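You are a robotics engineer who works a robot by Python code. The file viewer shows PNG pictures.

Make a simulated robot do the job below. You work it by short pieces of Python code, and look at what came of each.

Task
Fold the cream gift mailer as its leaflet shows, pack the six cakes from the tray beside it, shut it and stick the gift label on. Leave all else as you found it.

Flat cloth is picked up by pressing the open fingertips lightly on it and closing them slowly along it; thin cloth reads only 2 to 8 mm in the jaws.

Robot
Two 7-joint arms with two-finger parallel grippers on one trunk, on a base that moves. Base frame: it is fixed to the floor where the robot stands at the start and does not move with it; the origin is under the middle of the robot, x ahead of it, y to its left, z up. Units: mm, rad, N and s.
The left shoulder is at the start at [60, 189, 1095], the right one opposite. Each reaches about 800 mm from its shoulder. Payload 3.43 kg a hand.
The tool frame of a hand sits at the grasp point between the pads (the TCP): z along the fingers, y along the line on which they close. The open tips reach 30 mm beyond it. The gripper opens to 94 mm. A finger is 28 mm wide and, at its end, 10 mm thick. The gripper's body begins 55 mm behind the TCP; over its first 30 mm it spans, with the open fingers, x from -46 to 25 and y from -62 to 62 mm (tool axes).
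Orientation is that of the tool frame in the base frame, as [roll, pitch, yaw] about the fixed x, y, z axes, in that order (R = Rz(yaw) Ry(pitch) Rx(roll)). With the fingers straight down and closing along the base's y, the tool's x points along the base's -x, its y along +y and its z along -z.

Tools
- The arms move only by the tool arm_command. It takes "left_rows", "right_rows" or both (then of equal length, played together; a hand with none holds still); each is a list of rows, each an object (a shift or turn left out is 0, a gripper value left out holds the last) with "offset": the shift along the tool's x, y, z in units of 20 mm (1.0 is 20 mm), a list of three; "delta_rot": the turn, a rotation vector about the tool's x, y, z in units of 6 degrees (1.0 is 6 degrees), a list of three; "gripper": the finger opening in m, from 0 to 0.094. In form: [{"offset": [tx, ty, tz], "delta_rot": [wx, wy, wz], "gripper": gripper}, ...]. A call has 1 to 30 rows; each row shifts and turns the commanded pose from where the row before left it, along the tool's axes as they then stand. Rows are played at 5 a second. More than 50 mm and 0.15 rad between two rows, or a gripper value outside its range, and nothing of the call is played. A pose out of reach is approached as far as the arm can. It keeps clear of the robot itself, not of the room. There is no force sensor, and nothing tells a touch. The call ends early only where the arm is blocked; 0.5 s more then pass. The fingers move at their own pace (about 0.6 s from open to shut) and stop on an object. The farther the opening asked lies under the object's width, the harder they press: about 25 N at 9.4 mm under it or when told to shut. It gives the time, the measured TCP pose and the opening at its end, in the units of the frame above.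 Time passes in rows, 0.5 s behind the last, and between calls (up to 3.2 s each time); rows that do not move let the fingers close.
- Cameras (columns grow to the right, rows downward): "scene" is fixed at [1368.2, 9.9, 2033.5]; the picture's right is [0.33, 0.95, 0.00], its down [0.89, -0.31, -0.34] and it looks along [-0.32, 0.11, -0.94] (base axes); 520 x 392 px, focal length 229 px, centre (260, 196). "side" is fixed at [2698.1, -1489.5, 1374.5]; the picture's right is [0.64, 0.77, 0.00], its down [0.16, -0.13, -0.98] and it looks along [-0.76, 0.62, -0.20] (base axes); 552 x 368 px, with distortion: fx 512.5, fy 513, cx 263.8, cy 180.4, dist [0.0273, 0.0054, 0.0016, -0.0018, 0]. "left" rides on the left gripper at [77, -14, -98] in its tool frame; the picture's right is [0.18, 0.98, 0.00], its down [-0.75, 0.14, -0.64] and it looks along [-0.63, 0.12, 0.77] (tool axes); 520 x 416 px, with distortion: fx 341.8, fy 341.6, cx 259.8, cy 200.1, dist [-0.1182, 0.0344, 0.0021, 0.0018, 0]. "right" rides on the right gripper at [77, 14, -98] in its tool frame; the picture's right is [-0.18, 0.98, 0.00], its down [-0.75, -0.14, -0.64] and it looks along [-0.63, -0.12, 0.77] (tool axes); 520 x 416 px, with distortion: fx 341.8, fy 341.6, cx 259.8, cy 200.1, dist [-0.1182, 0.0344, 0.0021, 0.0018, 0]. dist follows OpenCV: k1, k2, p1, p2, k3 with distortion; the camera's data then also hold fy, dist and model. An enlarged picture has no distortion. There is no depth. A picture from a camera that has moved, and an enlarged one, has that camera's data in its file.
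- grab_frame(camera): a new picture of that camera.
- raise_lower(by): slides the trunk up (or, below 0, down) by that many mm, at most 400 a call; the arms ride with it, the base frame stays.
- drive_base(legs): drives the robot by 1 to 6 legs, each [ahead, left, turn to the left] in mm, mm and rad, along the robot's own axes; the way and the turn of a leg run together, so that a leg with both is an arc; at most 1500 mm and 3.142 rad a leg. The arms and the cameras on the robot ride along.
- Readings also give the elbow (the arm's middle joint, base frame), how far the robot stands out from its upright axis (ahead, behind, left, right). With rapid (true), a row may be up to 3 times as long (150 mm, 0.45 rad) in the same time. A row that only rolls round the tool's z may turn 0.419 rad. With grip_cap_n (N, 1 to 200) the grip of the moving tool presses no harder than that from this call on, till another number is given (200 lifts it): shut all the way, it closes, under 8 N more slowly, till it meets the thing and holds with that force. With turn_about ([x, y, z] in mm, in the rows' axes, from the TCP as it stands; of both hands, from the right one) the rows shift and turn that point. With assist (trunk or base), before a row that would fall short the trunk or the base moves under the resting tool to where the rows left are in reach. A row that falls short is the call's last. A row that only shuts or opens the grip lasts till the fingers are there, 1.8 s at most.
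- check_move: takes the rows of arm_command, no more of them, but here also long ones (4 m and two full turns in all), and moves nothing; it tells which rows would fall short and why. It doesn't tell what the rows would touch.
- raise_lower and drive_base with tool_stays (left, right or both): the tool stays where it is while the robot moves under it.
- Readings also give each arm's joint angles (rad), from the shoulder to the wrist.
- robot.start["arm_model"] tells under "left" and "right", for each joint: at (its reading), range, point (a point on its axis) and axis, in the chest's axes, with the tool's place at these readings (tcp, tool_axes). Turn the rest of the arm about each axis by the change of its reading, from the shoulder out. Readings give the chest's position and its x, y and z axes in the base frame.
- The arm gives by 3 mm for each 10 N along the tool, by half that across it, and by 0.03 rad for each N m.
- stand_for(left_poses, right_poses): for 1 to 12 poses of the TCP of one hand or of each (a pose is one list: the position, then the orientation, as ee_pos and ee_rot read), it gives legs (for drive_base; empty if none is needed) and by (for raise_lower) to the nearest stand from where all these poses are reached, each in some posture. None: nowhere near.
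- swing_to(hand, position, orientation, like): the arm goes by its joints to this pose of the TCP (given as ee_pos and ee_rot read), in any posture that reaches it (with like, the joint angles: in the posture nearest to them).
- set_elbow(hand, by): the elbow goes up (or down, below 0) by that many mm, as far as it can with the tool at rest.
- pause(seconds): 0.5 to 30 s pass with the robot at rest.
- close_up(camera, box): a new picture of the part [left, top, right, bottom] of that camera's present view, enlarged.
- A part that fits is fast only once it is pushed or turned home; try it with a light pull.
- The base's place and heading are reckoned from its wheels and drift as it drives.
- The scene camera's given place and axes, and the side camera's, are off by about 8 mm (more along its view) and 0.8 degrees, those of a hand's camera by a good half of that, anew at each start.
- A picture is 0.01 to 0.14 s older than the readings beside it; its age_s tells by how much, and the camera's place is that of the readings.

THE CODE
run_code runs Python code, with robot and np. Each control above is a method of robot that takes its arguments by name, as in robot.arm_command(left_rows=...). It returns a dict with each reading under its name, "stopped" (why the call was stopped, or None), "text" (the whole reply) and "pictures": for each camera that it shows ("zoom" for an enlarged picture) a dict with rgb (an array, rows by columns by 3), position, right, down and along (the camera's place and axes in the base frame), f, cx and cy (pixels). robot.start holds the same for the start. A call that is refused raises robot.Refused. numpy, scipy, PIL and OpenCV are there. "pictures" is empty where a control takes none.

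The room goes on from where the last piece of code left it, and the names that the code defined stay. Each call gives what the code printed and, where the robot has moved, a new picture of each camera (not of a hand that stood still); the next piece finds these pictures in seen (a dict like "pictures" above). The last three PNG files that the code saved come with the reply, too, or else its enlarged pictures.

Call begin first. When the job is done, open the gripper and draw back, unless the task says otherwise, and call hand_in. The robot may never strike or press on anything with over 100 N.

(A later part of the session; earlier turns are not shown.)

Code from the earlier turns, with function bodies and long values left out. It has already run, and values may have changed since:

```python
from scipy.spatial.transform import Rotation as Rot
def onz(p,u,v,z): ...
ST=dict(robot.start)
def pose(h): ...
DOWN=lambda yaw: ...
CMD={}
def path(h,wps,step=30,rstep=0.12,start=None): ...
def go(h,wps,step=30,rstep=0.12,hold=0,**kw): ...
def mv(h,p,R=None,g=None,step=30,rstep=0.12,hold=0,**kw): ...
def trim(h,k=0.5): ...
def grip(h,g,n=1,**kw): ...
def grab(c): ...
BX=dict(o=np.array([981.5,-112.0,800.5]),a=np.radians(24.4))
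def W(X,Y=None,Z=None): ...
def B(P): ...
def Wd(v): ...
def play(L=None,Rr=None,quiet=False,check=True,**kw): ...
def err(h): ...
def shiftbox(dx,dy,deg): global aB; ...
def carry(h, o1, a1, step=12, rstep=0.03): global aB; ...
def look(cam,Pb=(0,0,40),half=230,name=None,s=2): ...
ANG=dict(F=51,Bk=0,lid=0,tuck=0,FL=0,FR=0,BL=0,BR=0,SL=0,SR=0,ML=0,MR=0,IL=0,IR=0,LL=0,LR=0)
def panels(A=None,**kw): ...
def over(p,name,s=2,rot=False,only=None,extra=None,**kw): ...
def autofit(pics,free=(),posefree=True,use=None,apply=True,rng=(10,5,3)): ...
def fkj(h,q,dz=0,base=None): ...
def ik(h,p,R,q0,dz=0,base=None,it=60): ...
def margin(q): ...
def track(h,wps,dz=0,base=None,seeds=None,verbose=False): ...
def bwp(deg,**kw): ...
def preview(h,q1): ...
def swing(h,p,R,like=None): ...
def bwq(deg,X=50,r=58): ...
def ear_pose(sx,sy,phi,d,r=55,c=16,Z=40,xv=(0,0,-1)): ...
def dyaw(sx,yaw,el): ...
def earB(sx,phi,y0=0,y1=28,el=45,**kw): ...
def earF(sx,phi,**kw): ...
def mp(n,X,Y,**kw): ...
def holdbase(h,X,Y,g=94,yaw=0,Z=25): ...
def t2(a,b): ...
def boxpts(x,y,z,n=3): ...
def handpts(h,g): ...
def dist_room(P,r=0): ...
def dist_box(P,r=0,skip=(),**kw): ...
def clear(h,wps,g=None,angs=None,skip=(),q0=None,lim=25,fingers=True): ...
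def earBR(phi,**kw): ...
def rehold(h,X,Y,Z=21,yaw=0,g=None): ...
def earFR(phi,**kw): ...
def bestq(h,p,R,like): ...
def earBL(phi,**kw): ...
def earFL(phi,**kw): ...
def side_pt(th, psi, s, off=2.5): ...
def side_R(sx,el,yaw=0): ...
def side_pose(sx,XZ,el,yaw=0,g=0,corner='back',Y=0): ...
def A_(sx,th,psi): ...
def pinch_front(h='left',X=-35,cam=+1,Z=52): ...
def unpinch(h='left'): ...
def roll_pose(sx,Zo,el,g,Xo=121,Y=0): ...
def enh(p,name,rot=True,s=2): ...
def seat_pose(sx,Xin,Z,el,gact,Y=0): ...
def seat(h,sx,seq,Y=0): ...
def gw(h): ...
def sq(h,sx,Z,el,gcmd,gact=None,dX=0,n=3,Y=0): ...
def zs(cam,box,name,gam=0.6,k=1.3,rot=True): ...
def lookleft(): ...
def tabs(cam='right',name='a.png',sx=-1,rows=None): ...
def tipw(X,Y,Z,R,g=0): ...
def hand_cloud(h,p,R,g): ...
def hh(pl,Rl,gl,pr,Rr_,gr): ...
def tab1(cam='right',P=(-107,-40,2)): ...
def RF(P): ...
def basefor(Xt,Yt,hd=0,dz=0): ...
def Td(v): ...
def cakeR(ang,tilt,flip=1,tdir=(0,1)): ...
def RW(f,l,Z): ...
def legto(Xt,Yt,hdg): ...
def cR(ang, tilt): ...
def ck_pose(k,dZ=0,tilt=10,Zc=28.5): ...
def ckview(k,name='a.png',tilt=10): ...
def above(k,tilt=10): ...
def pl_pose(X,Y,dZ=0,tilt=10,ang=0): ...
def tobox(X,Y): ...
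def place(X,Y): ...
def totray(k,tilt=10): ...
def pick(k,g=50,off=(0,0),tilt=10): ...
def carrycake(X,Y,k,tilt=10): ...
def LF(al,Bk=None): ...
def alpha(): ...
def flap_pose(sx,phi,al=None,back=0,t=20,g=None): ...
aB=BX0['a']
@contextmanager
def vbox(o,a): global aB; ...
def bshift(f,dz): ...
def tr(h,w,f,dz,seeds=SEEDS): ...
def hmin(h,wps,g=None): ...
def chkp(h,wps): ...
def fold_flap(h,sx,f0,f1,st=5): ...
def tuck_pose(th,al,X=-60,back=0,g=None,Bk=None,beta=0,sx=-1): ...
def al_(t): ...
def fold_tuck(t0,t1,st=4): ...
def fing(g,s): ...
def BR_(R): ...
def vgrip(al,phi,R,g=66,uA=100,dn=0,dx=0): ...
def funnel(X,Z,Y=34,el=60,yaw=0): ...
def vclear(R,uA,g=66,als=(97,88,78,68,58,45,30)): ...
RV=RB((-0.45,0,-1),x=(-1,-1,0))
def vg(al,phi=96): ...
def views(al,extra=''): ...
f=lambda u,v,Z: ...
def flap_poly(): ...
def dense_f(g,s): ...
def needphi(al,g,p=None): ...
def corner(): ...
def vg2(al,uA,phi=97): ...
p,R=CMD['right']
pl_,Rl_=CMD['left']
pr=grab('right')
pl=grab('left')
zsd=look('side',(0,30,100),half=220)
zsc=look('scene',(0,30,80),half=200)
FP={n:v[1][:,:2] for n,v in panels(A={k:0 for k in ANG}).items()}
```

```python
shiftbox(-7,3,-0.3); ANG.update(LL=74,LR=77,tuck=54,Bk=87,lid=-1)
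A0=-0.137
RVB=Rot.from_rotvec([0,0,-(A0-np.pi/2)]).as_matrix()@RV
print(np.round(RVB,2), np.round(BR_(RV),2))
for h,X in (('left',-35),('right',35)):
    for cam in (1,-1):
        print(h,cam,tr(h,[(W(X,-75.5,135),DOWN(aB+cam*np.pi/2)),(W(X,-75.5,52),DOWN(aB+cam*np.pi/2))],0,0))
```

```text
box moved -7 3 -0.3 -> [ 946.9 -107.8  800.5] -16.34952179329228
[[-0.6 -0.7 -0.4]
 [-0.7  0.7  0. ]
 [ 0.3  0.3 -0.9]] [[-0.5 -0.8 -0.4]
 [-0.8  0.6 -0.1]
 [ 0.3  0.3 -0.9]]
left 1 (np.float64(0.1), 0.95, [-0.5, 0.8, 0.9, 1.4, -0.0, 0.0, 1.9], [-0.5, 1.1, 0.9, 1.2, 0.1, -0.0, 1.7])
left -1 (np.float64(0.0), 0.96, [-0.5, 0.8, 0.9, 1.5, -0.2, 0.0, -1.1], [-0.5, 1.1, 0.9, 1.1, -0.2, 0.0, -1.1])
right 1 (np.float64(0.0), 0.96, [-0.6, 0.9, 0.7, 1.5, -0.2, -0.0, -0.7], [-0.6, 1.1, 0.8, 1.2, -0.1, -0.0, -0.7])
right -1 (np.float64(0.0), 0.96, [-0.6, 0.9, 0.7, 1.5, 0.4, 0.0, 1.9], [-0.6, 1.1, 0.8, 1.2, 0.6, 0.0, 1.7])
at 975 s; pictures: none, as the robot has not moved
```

```python
def WR_(Rb): return Rot.from_rotvec([0,0,BX['a']-np.pi/2]).as_matrix()@Rb
MX=np.diag([-1.,1,1]); MY=np.diag([1.,-1,1])
def V(sx,al,uA,phi=97,g=66,dn=0,dx=0,Rb=None,info=False):
    Rb=RVB if Rb is None else Rb
    (p,R,g),c=vgrip(al,phi,WR_(Rb),g,uA,dn,dx)
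    if sx<0: p=W(MX@B(p)); R=WR_(MX@Rb@MY)
    return ((p,R,g),c) if info else (p,R,g)
O1=np.array([949.2,-110,800.5])+35*np.array([np.cos(A0),np.sin(A0),0])
sched=lambda al: np.interp(al,[30,60,94],[92,92,128])
with vbox(O1,A0):
    for al in (94,85,75,65,60,50,40,30):
        w,c=V(1,al,sched(al),info=True); print(al,sched(al),np.round(B(w[0]),1),c)
    als=(94,85,75,65,60,50,40,30)
    for h,sx in (('right',1),('left',-1)):
        wps=[V(sx,a,sched(a)) for a in als]
        o=track(h,wps,verbose=True)
        best=[x for x in o if x[2][0][5]>0][0]
        clear(h,wps,angs=[dict(lid=180-ANG['Bk']-a,LL=97,LR=97) for a in als],q0=best[2][0],lim=20)
```

```text
94 128.0 [100.9  78.7 219.6] (41, 108)
85 118.47058823529412 [100.4  57.9 211.7] (45, 107)
75 107.88235294117646 [100.2  39.1 199.6] (47, 106)
65 97.29411764705883 [100.1  24.2 184.7] (47, 106)
60 92.0 [100.1  18.3 176.6] (47, 105)
50 92.0 [100.3   3.2 167.6] (46, 115)
40 92.0 [100.7 -10.1 155.8] (43, 123)
30 92.0 [ 93.1 -20.9 141.6] (36, 121)
 err 0.0 margin 0.34 [-0.02, 1.12, 0.17, 1.37, 0.79, 0.62, 0.07] [-0.05, 1.08, 0.48, 1.49, 1.4, 0.43, -0.6]
 err 6.1 margin 0.0 [-0.02, 0.8, 0.99, 0.66, -2.52, -0.78, -2.86] [-0.05, 0.67, 1.57, 0.41, -2.36, -0.62, -3.0]
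right clear: {('finger', 'lid'): (0, 7), ('finger', 'tuck'): (2, 0), ('finger', 'LR'): (0, 6), ('finger', 'SR'): (19, 7)}
 err 0.0 margin 0.34 [0.0, 1.11, 0.18, 1.39, 0.79, 0.62, 0.06] [-0.02, 1.08, 0.48, 1.5, 1.4, 0.43, -0.61]
 err 7.0 margin 0.0 [0.0, 0.79, 1.01, 0.66, -2.52, -0.79, -2.87] [-0.02, 0.66, 1.59, 0.39, -2.38, -0.63, -3.0]
left clear: {('finger', 'lid'): (0, 7), ('finger', 'tuck'): (2, 0), ('finger', 'LL'): (0, 6), ('finger', 'SL'): (19, 7)}
at 975 s; pictures: none, as the robot has not moved
```

```python
Rp=DOWN(aB+np.pi/2)
wps=[(W(150,-50,290),CMD['right'][1],40),(W(45,-75.5,215),Rp,40),(W(35,-75.5,140),Rp,40)]
print(chkp('right',wps)); clear('right',wps); print(hmin('right',wps))
```

```text
every row is in reach (14)
right clear: {('finger', 'tuck'): (22, 0)}
137
at 975 s; pictures: scene, side
```

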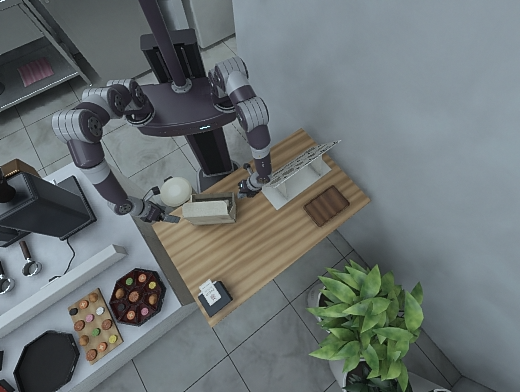

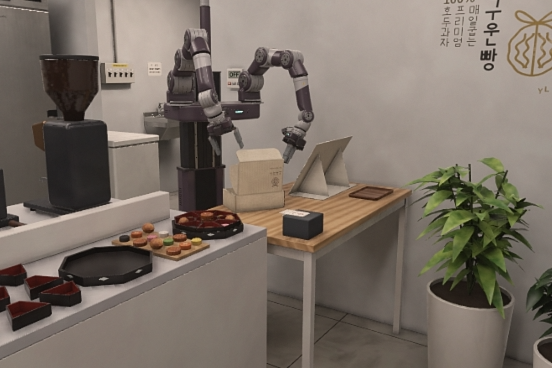

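```python
go('right',wps,hold=2); trim('right')
pr=grab('right'); pl=grab('left')
autofit([(pr,'right'),(pl,'left')],free=('lid','LL','LR','tuck','Bk','F'),apply=False)
over(pr,'a.png',rot=True)
```

```text
right B [ 34.5 -78.6 141.1] errB [-0.5 -3.1  1.1] rerr [-0.001, 0.003, -0.006] g 40.3 q [-0.58, 0.83, 0.73, 1.57, 0.61, 0.0, -1.45] t 981.2
autofit [ 0.  -0.3  1.4] {'lid': -11.1, 'LL': 71.9, 'LR': 77.1, 'tuck': 58.6, 'Bk': 91.8, 'F': 89.1} n [37, 33] med 0.33
at 981 s; pictures: scene, right, side, a.png
```

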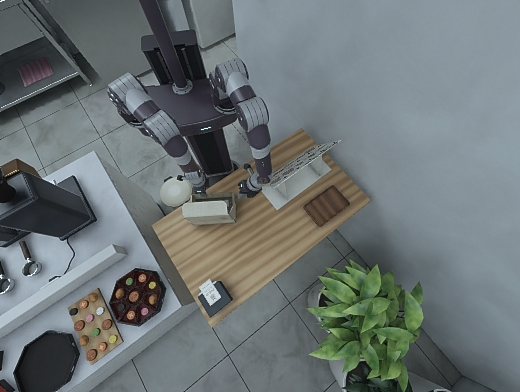

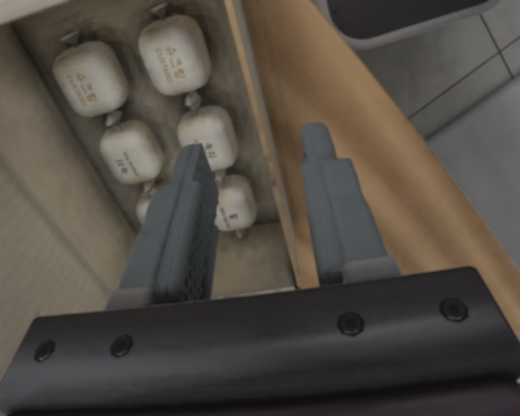

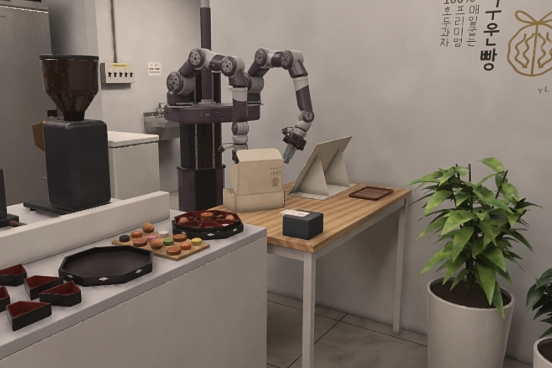

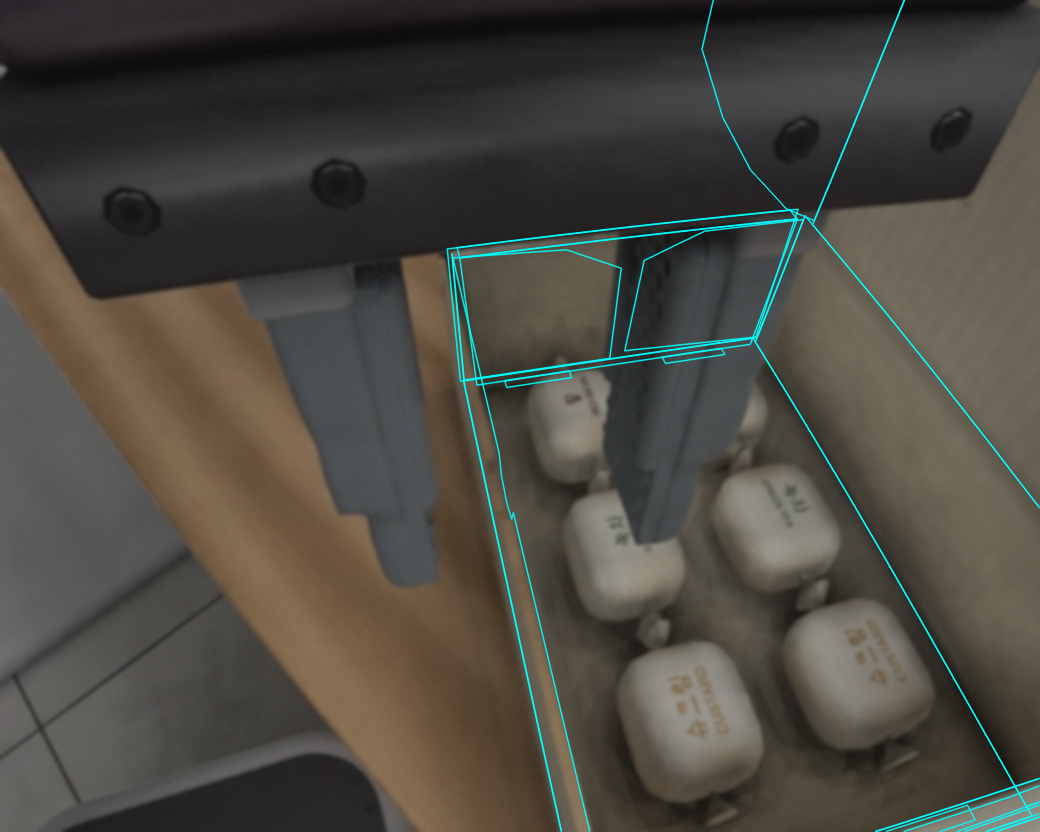

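```python
shiftbox(0,-0.3,1.2)
Rp=DOWN(aB+np.pi/2)
mv('right',W(35,-76,110),Rp,g=30,step=15,hold=2); 
mv('right',W(35,-76,76),Rp,g=30,step=12,hold=2)
grip('right',0,grip_cap_n=30); err('right')
pl_,Rl_=CMD['left']; mv('left',pl_+Wd([-15,0,40]),quiet=True)
carry('right',O1,A0,step=8,rstep=0.02)
pr=grab('right'); over(pr,'a.png',rot=True)
```

```text
box moved 0 -0.3 1.2 -> [ 946.6 -107.7  800.5] -15.14952179329228
right B [ 35.  -73.3 109.4] errB [ 0.   2.7 -0.6] rerr [-0.001, -0.002, -0.001] g 30.1 q [-0.57, 0.92, 0.76, 1.46, 0.58, -0.0, -1.46] t 982.3
right B [ 36.3 -75.1  75.4] errB [ 1.3  0.9 -0.6] rerr [-0.001, -0.002, 0.001] g 30.1 q [-0.57, 1.01, 0.81, 1.32, 0.57, -0.0, -1.45] t 983.4
right B [ 36.2 -75.3  75.7] errB [ 1.2  0.7 -0.3] rerr [-0.001, -0.004, 0.001] g 6.5 q [-0.57, 1.02, 0.81, 1.32, 0.57, -0.0, -1.45] t 984.0
right B [ 36.2 -75.3  75.7] errB [ 1.2  0.7 -0.3] rerr [-0.001, -0.004, 0.001] g 6.5 q [-0.57, 1.02, 0.81, 1.32, 0.57, -0.0, -1.45] t 984.0
right B [ 35.3 -73.2  76.1] errB [0.3 2.8 0.1] rerr [-0.003, -0.004, 0.001] g 6.4 q [-0.48, 1.29, 0.26, 1.59, 0.47, -0.01, -1.56] t 987.2
at 987 s; pictures: scene, right, left, side, a.png
```

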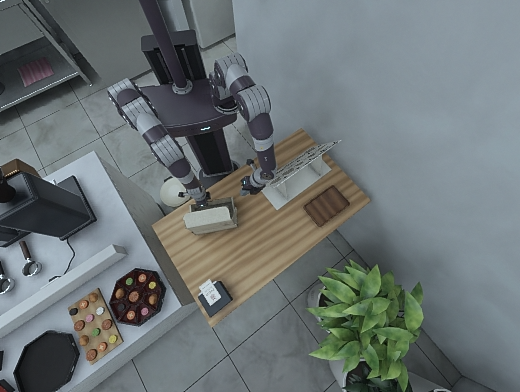

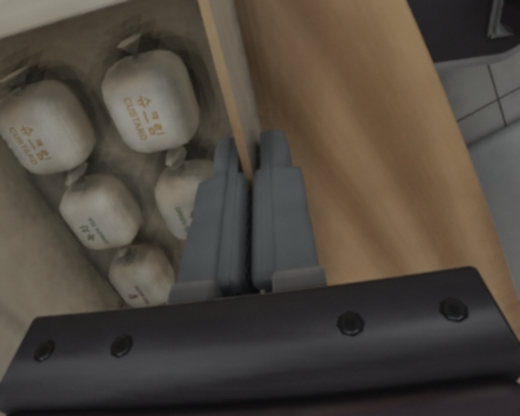

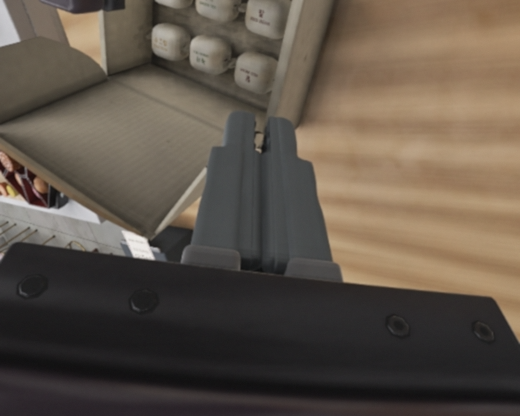

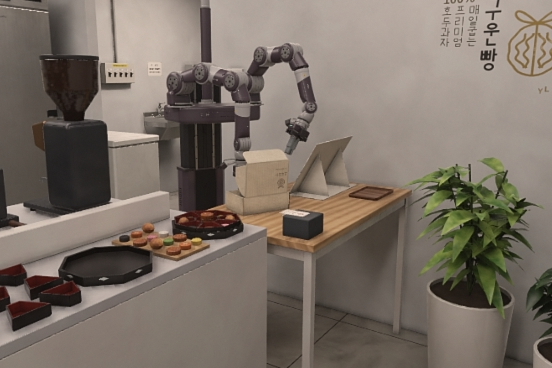

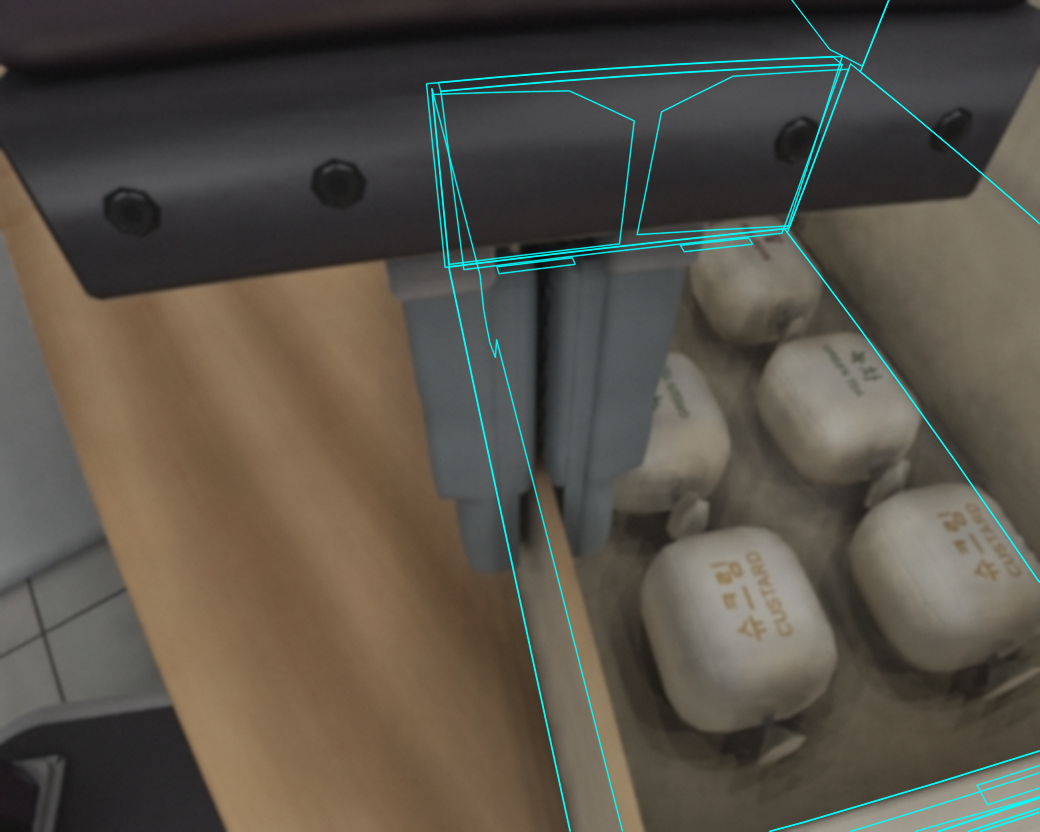

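```python
grip('right',30,grip_cap_n=40)
p,R=CMD['right']; mv('right',p+[0,0,65],step=20,hold=1)
shiftbox(0.3,2.5,0)
ANG.update(Bk=88,lid=-3,tuck=55,LL=73,LR=77)
print('alpha',alpha())
for sx,h in((1,'right'),(-1,'left')):
    w0=V(sx,95,128,phi=74,g=94,dn=5,dx=4); print(np.round(B(w0[0]),1))
    wps=[(w0[0]-w0[1][:,2]*d,w0[1],94) for d in (90,60,30,0)]
    q=bestq(h,*wps[0][:2],[0,1,0.1,1.5,0.8,0.6,0])
    clear(h,wps,q0=q,lim=20)
```

```text
right B [ 35.3 -73.2  76.4] errB [0.3 2.8 0.4] rerr [-0.001, 0.004, 0.002] g 29.2 q [-0.48, 1.25, 0.35, 1.54, 0.46, 0.0, -1.57] t 987.8
right B [ 37.4 -74.3 141. ] errB [2.4 1.7 0. ] rerr [0.001, 0.005, 0.001] g 29.2 q [-0.48, 1.12, 0.2, 1.81, 0.42, 0.01, -1.52] t 989.2
box moved 0.3 2.5 0 -> [ 986.3 -115.4  800.5] -7.849521793292279
alpha 95
[115.8  75.5 214.5]
q [0.09, 0.94, 0.08, 1.53, 0.65, 0.74, 0.12] 0.0
right clear: {('finger', 'lid'): (5, 3), ('finger', 'tuck'): (6, 3), ('finger', 'LR'): (7, 3)}
[-115.8   75.5  214.5]
q [0.12, 0.94, 0.08, 1.53, 0.64, 0.74, 0.11] 0.0
left clear: {('finger', 'lid'): (5, 3), ('finger', 'tuck'): (6, 3), ('finger', 'LL'): (3, 3)}
at 989 s; pictures: scene, right, side
```

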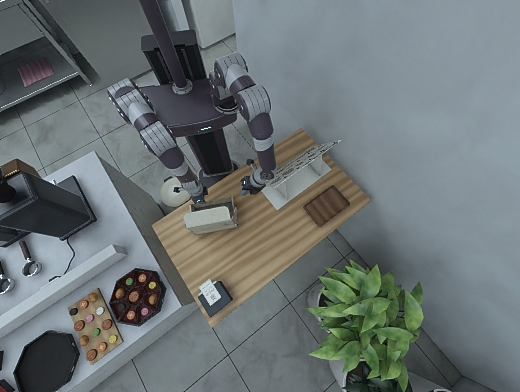

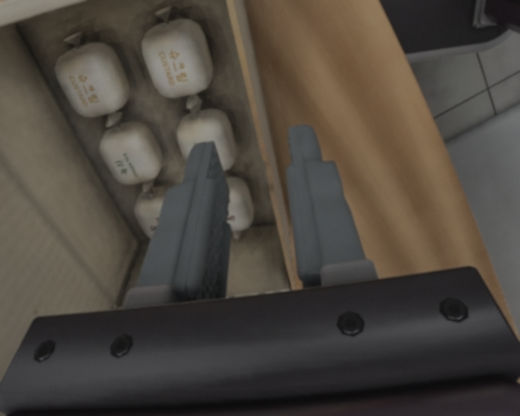

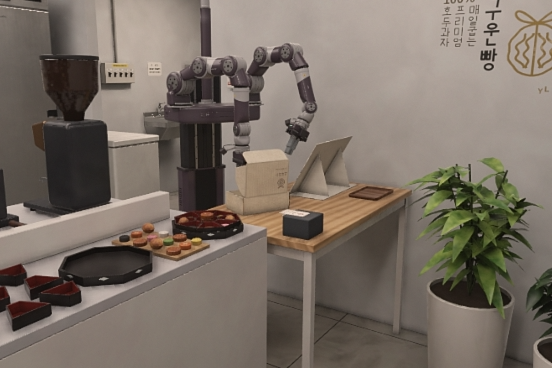

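```python
wR=V(1,95,128,phi=74,g=94,dn=6,dx=5); wL=V(-1,95,128,phi=72,g=94,dn=6,dx=5)
pre=lambda w,d:(w[0]-w[1][:,2]*d,w[1],w[2])
wps=[(W(45,-80,215),CMD['right'][1],40),(W(150,-50,290),wR[1],94),pre(wR,90)]
print(chkp('right',wps)); clear('right',wps)
go('right',wps,hold=1)
mv('left',W(-175,-20,385),hold=1)
tgt=pre(wL,90)[0]+[0,0,90]
q1=bestq('left',tgt,wL[1],[0.12,0.8,0.08,1.6,0.64,0.74,0.11]); q0=np.array(ST['left_joint angles'])
for t in np.linspace(0,1,7):
    p,R,_=fkj('left',q0+(q1-q0)*t); C=hand_cloud('left',p,R,4); print(round(t,2),np.round(B(p)),'minZ',round(B(C)[:,2].min()),{k:round(v) for k,v in dist_room(C,0).items() if v<120})
```

```text
every row is in reach (15)
right clear: {('finger', 'tuck'): (19, 2)}
right B [155.1  78.7 296.1] errB [ 1.6  2.2 -0.4] rerr [0.001, 0.005, 0.001] g 93.8 q [0.1, 1.07, -0.16, 1.65, 0.66, 0.74, 0.11] t 995.5
left B [-175.1  -20.3  386.2] errB [-0.1 -0.3  1.2] rerr [-0.001, -0.005, 0.002] g 4.1 q [0.26, 0.35, 0.47, 1.73, -2.44, -0.86, 2.35] t 997.6
q [0.12, 0.76, 0.04, 1.56, 0.54, 0.91, 0.26] 0.1
Traceback (most recent call last):
  File "code203", line 11, in <module>
    p,R,_=fkj('left',q0+(q1-q0)*t); C=hand_cloud('left',p,R,4); print(round(t,2),np.round(B(p)),'minZ',round(B(C)[:,2].min()),{k:round(v) for k,v in dist_room(C,0).items() if v<120})
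    ^^^^^
ValueError: too many values to unpack (expected 3)
at 998 s; pictures: scene, right, left, side
```

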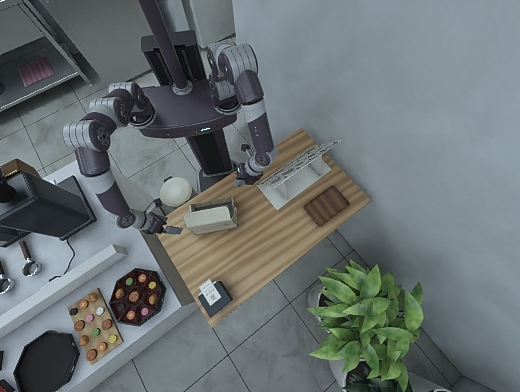

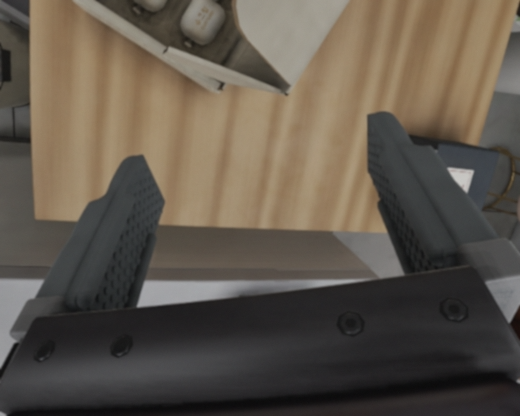

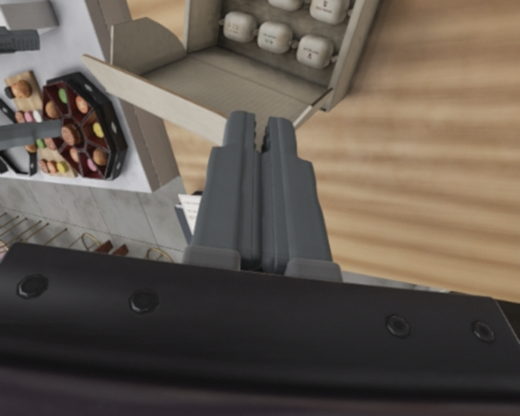

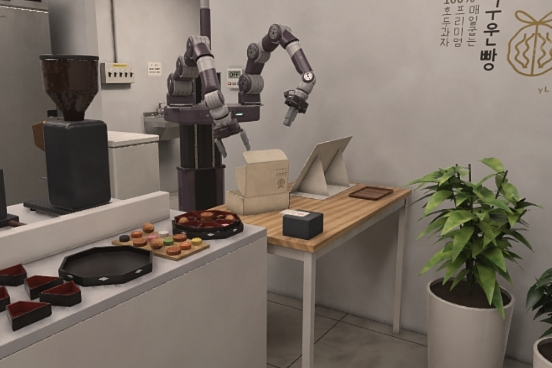

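```python
def swcheck(h,q1,g=94):
    q0=np.array(ST[h+'_joint angles']); o='right' if h=='left' else 'left'
    Co=hand_cloud(o,*pose(o),ST[o+'_gripper_width'])
    for t in np.linspace(0,1,7):
        f=fkj(h,q0+(q1-q0)*t); C=hand_cloud(h,f[0],f[1],g)
        print(round(t,2),np.round(B(f[0])),'minZ',round(B(C)[:,2].min()),'other',round(np.linalg.norm(C[:,None]-Co[None],axis=2).min()),{k:round(v) for k,v in dist_room(C,0).items() if v<120})
swcheck('left',q1,4)
```

```text
0.0 [-175.  -22.  387.] minZ 355 other 262 {}
0.17 [-190.   85.  402.] minZ 367 other 276 {}
0.33 [-242.  147.  416.] minZ 381 other 294 {}
0.5 [-290.  154.  410.] minZ 376 other 306 {}
0.67 [-298.  125.  387.] minZ 353 other 294 {}
0.83 [-247.   90.  370.] minZ 338 other 260 {}
1.0 [-156.   76.  386.] minZ 352 other 230 {}
at 998 s; pictures: none, as the robot has not moved
```

```python
swing('left',tgt,wL[1],like=q1)
go('left',[pre(wL,90)],hold=2)
play(L=path('left',[pre(wL,55)],15,0.1)+[pre(wL,55)]*2,Rr=path('right',[pre(wR,55)],15,0.1))
pr=grab('right'); pl=grab('left')
autofit([(pr,'right'),(pl,'left')],free=('lid','LL','LR','tuck','Bk'),apply=False)
over(pr,'a.png',rot=True); over(pl,'b.png',rot=True)
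```

```text
None
left B [-155.4   76.1  386.9] errB [ 0.2 -0.4  0.4] rerr [0.001, -0.001, -0.002] g 4.1 q [0.13, 0.72, 0.08, 1.55, 0.54, 0.92, 0.26] t 1001.5
left B [-153.7   77.1  295.7] errB [ 1.9  0.7 -0.8] rerr [0.004, 0.002, -0.003] g 94.3 q [0.12, 0.87, 0.16, 1.49, 0.63, 0.76, 0.13] t 1002.7
left B [-140.2   75.6  267.1] errB [ 1.1 -0.9  2.5] rerr [0.004, 0.002, -0.003] g 94.3 q [0.09, 0.93, 0.19, 1.46, 0.68, 0.71, 0.1] t 1004.3
right B [141.2  79.  264.1] errB [ 2.1  2.5 -0.5] rerr [0.002, 0.005, -0.0] g 93.8 q [0.07, 1.06, -0.04, 1.57, 0.7, 0.7, 0.09] t 1004.3
autofit [-2.6  2.1 -3.1] {'lid': -16.8, 'LL': 72.2, 'LR': 82.7, 'tuck': 71.6, 'Bk': 96.6} n [47, 46] med 0.64
at 1004 s; pictures: scene, right, left, side, a.png, b.png
```

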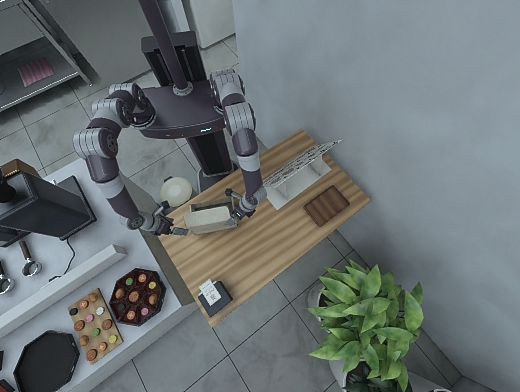

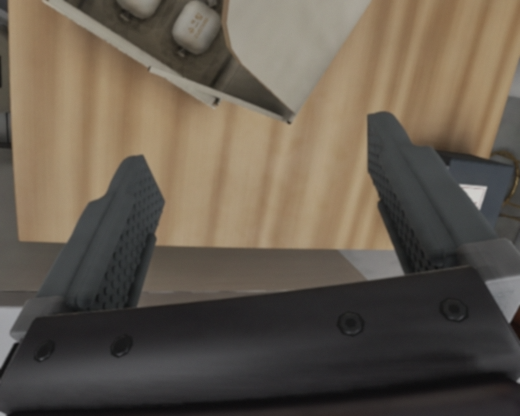

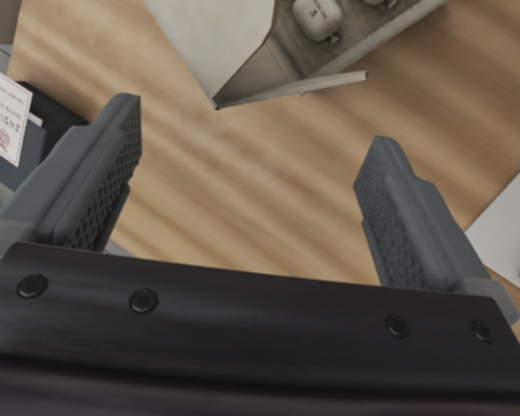

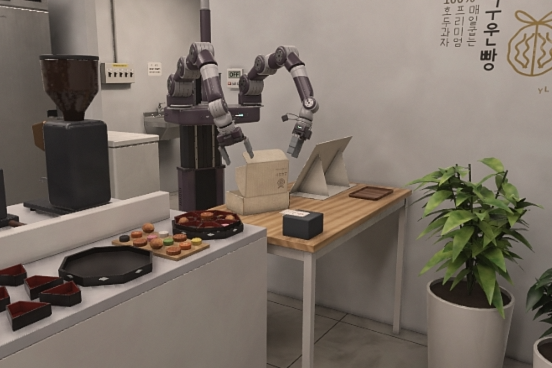

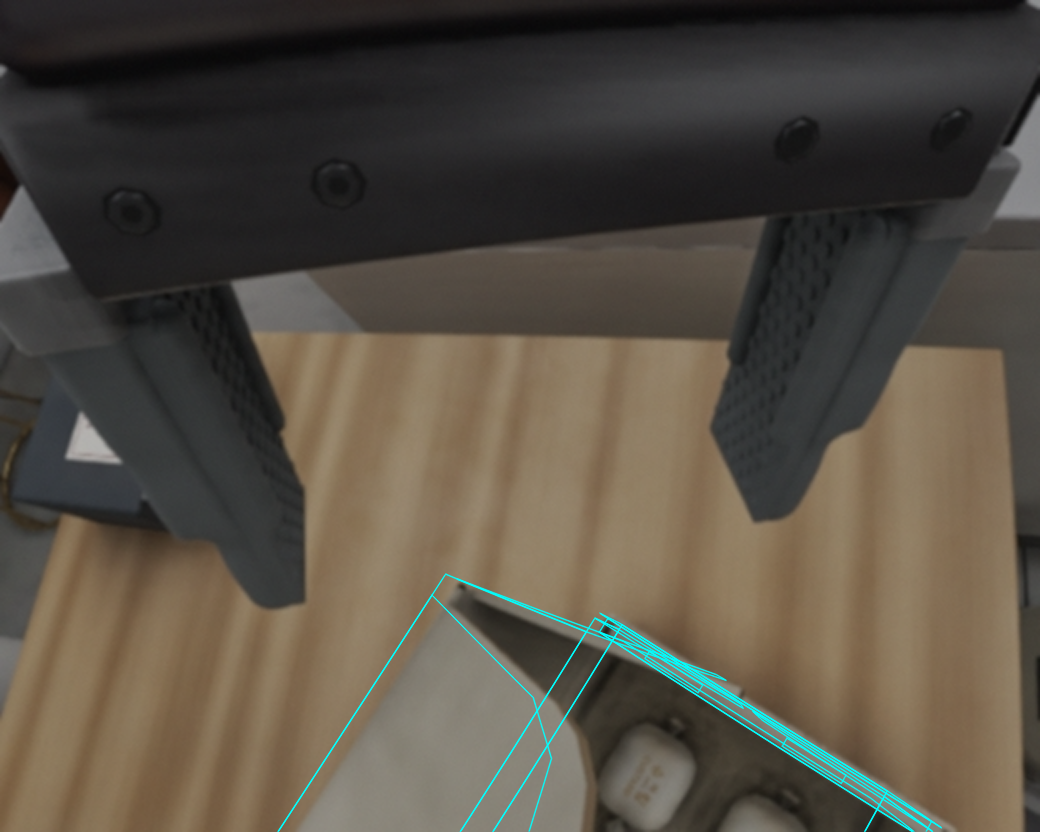

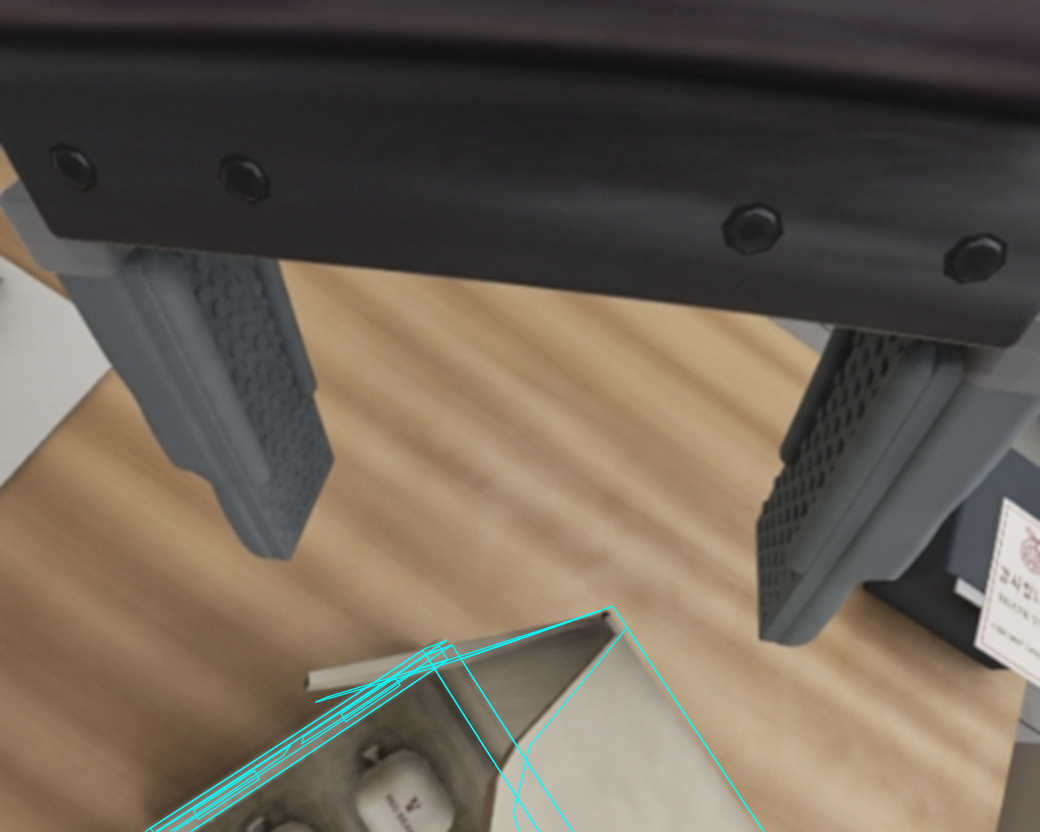

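```python
f=lambda p,u,v,Z: np.round(B(onz(p,520-u/2,416-v/2,800.5+Z)),1)
print('R lid corner',f(pr,462,587,223),'R rear top',f(pr,606,630,76),'R wall',f(pr,945,828,77))
print('L lid corner',f(pl,606,614,223),'L rear top',f(pl,432,660,76),'L wall',f(pl,150,828,77))
print('flap tips',f(pr,740,695,197),f(pl,308,684,197))
autofit([(pr,'right'),(pl,'left')],free=('lid','LL','LR'),apply=False)
zsd=look('side',(0,30,100),half=220); zsc=look('scene',(0,30,80),half=200)
autofit([(zsd,'side'),(zsc,'scene')],free=('lid','LL','tuck'),apply=False)
```

```text
R lid corner [105.8  85.8 223. ] R rear top [111.4  71.5  76. ] R wall [116.7 -77.8  77. ]
L lid corner [-105.7   88.5  223. ] L rear top [-112.9   67.4   76. ] L wall [-118.6  -54.3   77. ]
flap tips [119.5  18.2 197. ] [-130.3   24.3  197. ]
autofit [ 0.9 -3.3  0.5] {'lid': -1.5, 'LL': 67.9, 'LR': 84.5} n [48, 40] med 0.55
autofit [ 5.   0.2 -0.8] {'lid': -0.9, 'LL': 14.1, 'tuck': 54.0} n [92, 123] med 0.71
at 1004 s; pictures: 1909_zoom.png, 1910_zoom.png
```

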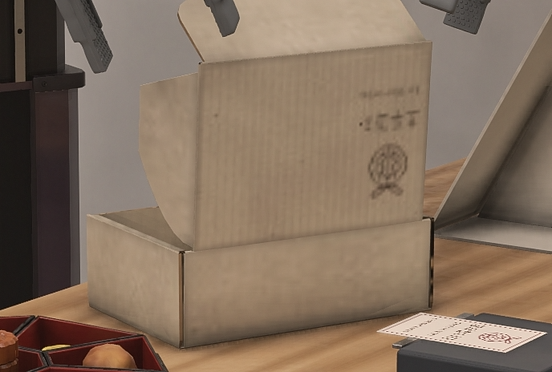

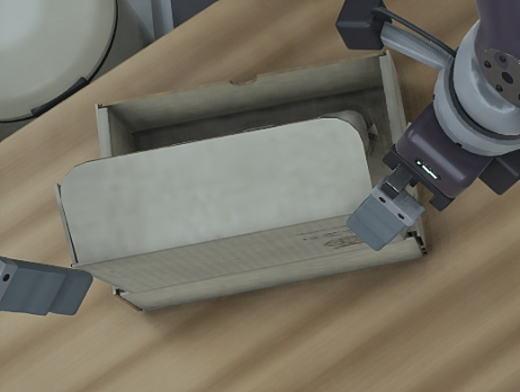

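```python
shiftbox(0,-3,-0.6); ANG.update(LL=68,LR=78,lid=180-88-94.3,tuck=54)
wR=V(1,94.5,128,phi=76,g=94,dn=5,dx=4); wL=V(-1,94.5,128,phi=68,g=94,dn=5,dx=4)
clear('right',[pre(wR,30),wR],lim=15); clear('left',[pre(wL,30),wL],lim=15)
play(L=path('left',[pre(wL,30),wL],10,0.1)+[wL]*2,Rr=path('right',[pre(wR,30),wR],10,0.1))
views(94.3)
```

```text
box moved 0 -3 -0.6 -> [ 983.3 -115.   800.5] -8.449521793292279
right clear: {('finger', 'lid'): (5, 1), ('finger', 'tuck'): (6, 1), ('finger', 'LR'): (6, 1)}
left clear: {('finger', 'lid'): (5, 1), ('finger', 'tuck'): (6, 1), ('finger', 'LL'): (4, 1)}
left B [-123.    73.7  216.6] errB [-0.6 -0.5  1.8] rerr [-0.0, 0.005, -0.004] g 94.3 q [0.05, 1.04, 0.23, 1.4, 0.75, 0.64, 0.04] t 1006.2
right B [116.1  77.  214.3] errB [ 2.2  2.7 -0.5] rerr [0.001, 0.006, 0.001] g 93.8 q [0.02, 1.15, 0.01, 1.53, 0.81, 0.61, 0.02] t 1006.2
at 1006 s; pictures: scene, right, left, side, a.png, b.png, c.png
```

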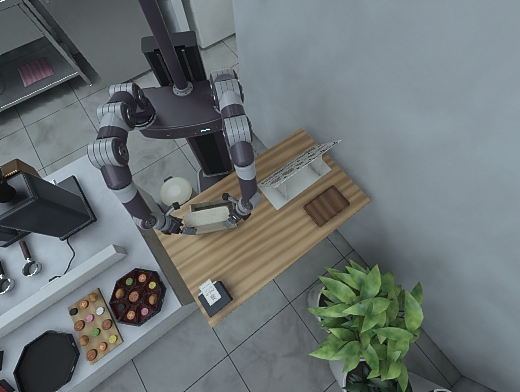

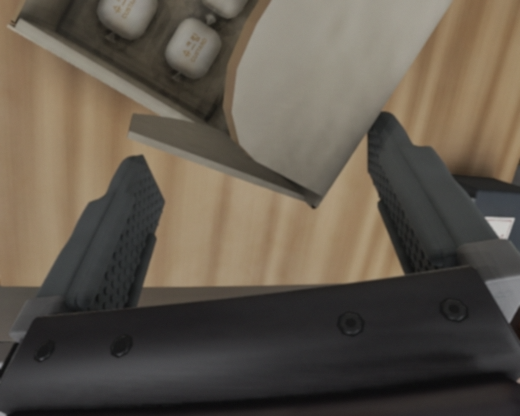

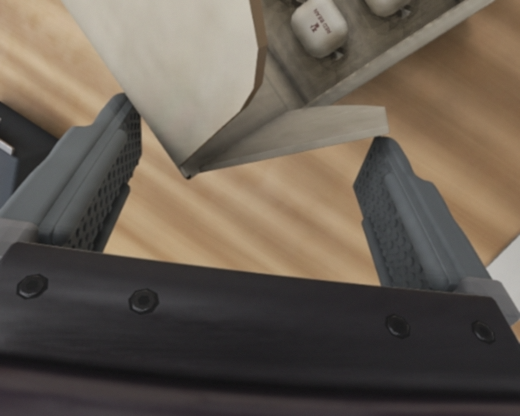

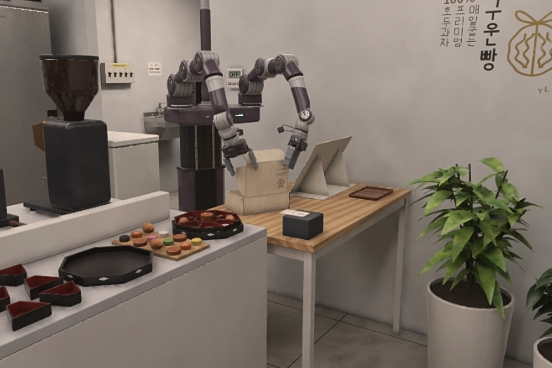

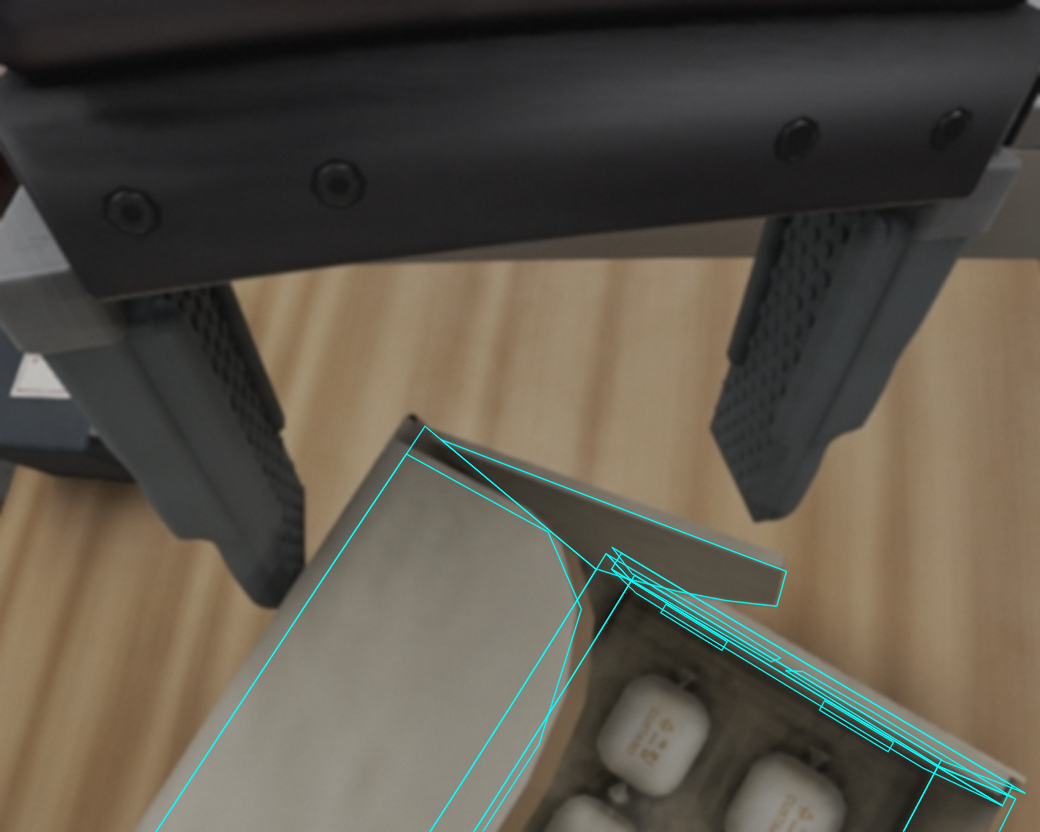

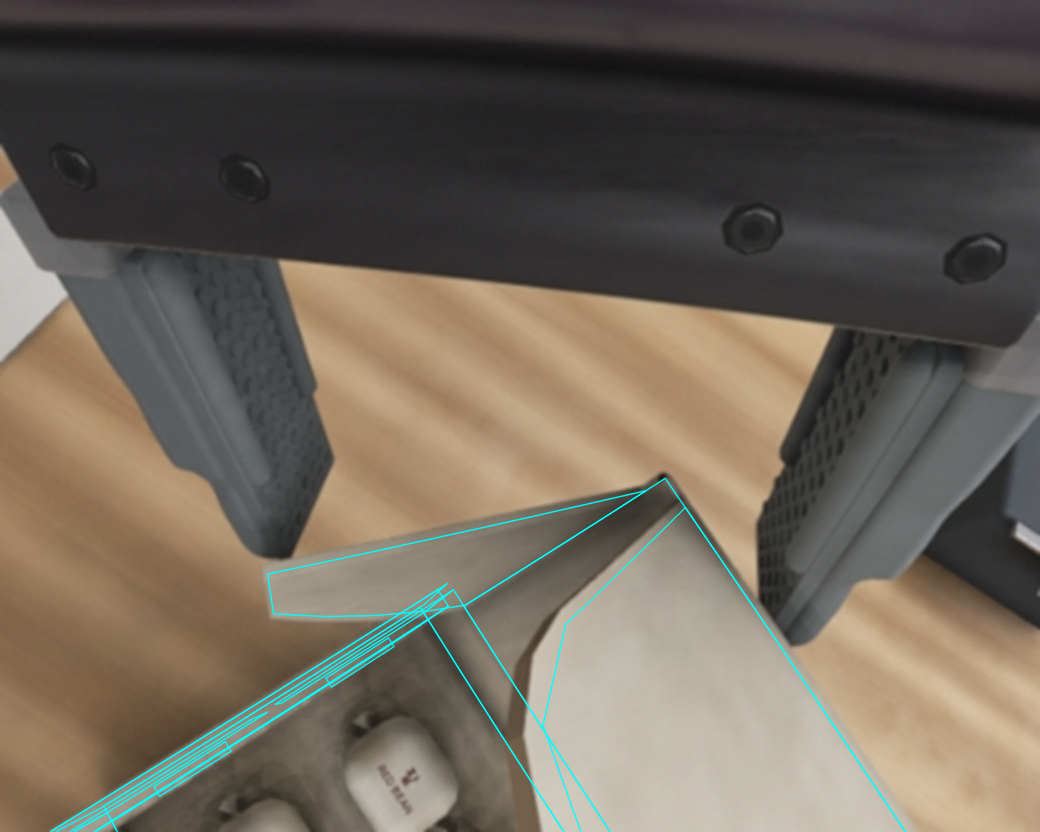

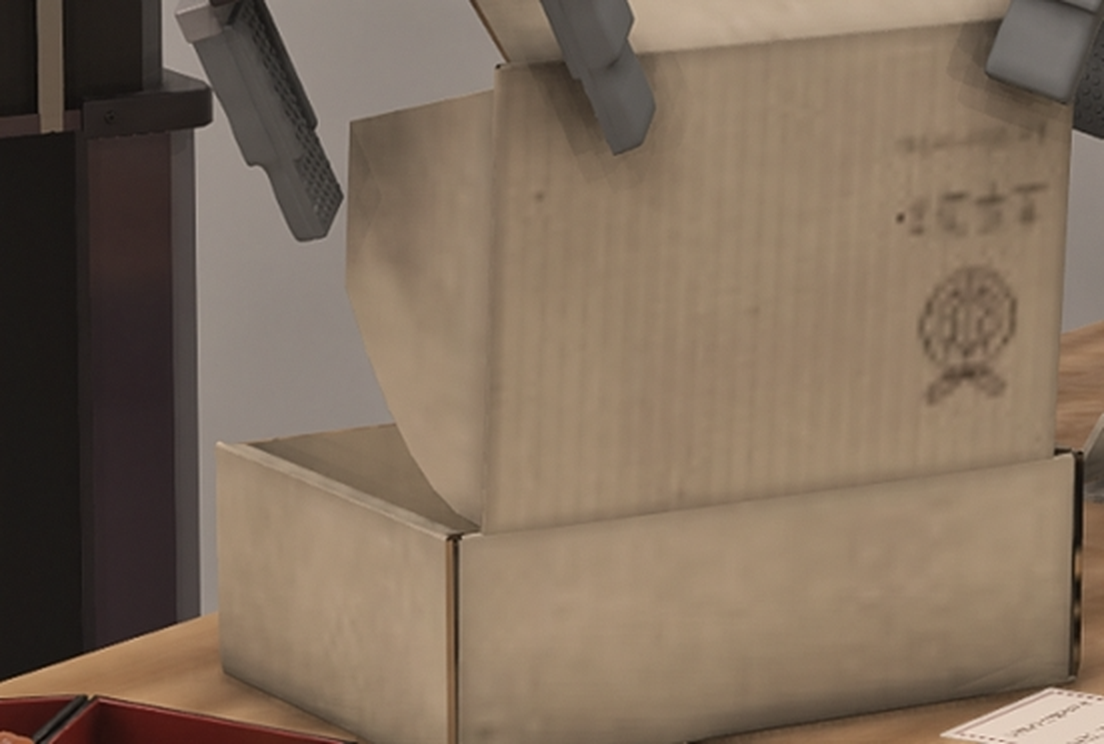

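```python
L_=[];R_=[]
for i in range(1,8):
    t=i/7; g=94-28*t
    L_+=[V(-1,94.3-1.3*t,128-2*t,phi=68+(96-68)*t,g=g,dn=5*(1-t),dx=4*(1-t))]*2
    R_+=[V(1,94.3-1.3*t,128-2*t,phi=76+(103-76)*t,g=g,dn=5*(1-t),dx=4*(1-t))]*2
print([np.round(B(w[0])).tolist() for w in R_[::2]]); print([np.round(B(w[0])).tolist() for w in L_[::2]])
play(L=L_,Rr=R_)
ANG.update(LL=96,LR=103); views(93)
```

```text
[[110.0, 74.0, 215.0], [107.0, 74.0, 216.0], [105.0, 74.0, 216.0], [102.0, 75.0, 217.0], [100.0, 75.0, 217.0], [98.0, 75.0, 218.0], [96.0, 75.0, 218.0]]
[[-118.0, 74.0, 215.0], [-115.0, 74.0, 216.0], [-111.0, 74.0, 216.0], [-108.0, 75.0, 217.0], [-106.0, 75.0, 217.0], [-104.0, 75.0, 218.0], [-102.0, 75.0, 218.0]]
left B [-101.1   74.7  217.2] errB [ 0.5 -0.3 -0.8] rerr [-0.005, -0.002, -0.001] g 66.4 q [0.0, 1.04, 0.23, 1.39, 0.77, 0.64, 0.07] t 1009.8
right B [ 99.3  78.2 218.2] errB [2.8 3.1 0.2] rerr [0.002, 0.002, 0.001] g 66.3 q [-0.02, 1.14, 0.01, 1.53, 0.82, 0.6, 0.05] t 1009.8
at 1010 s; pictures: scene, right, left, side, a.png, b.png, c.png
```

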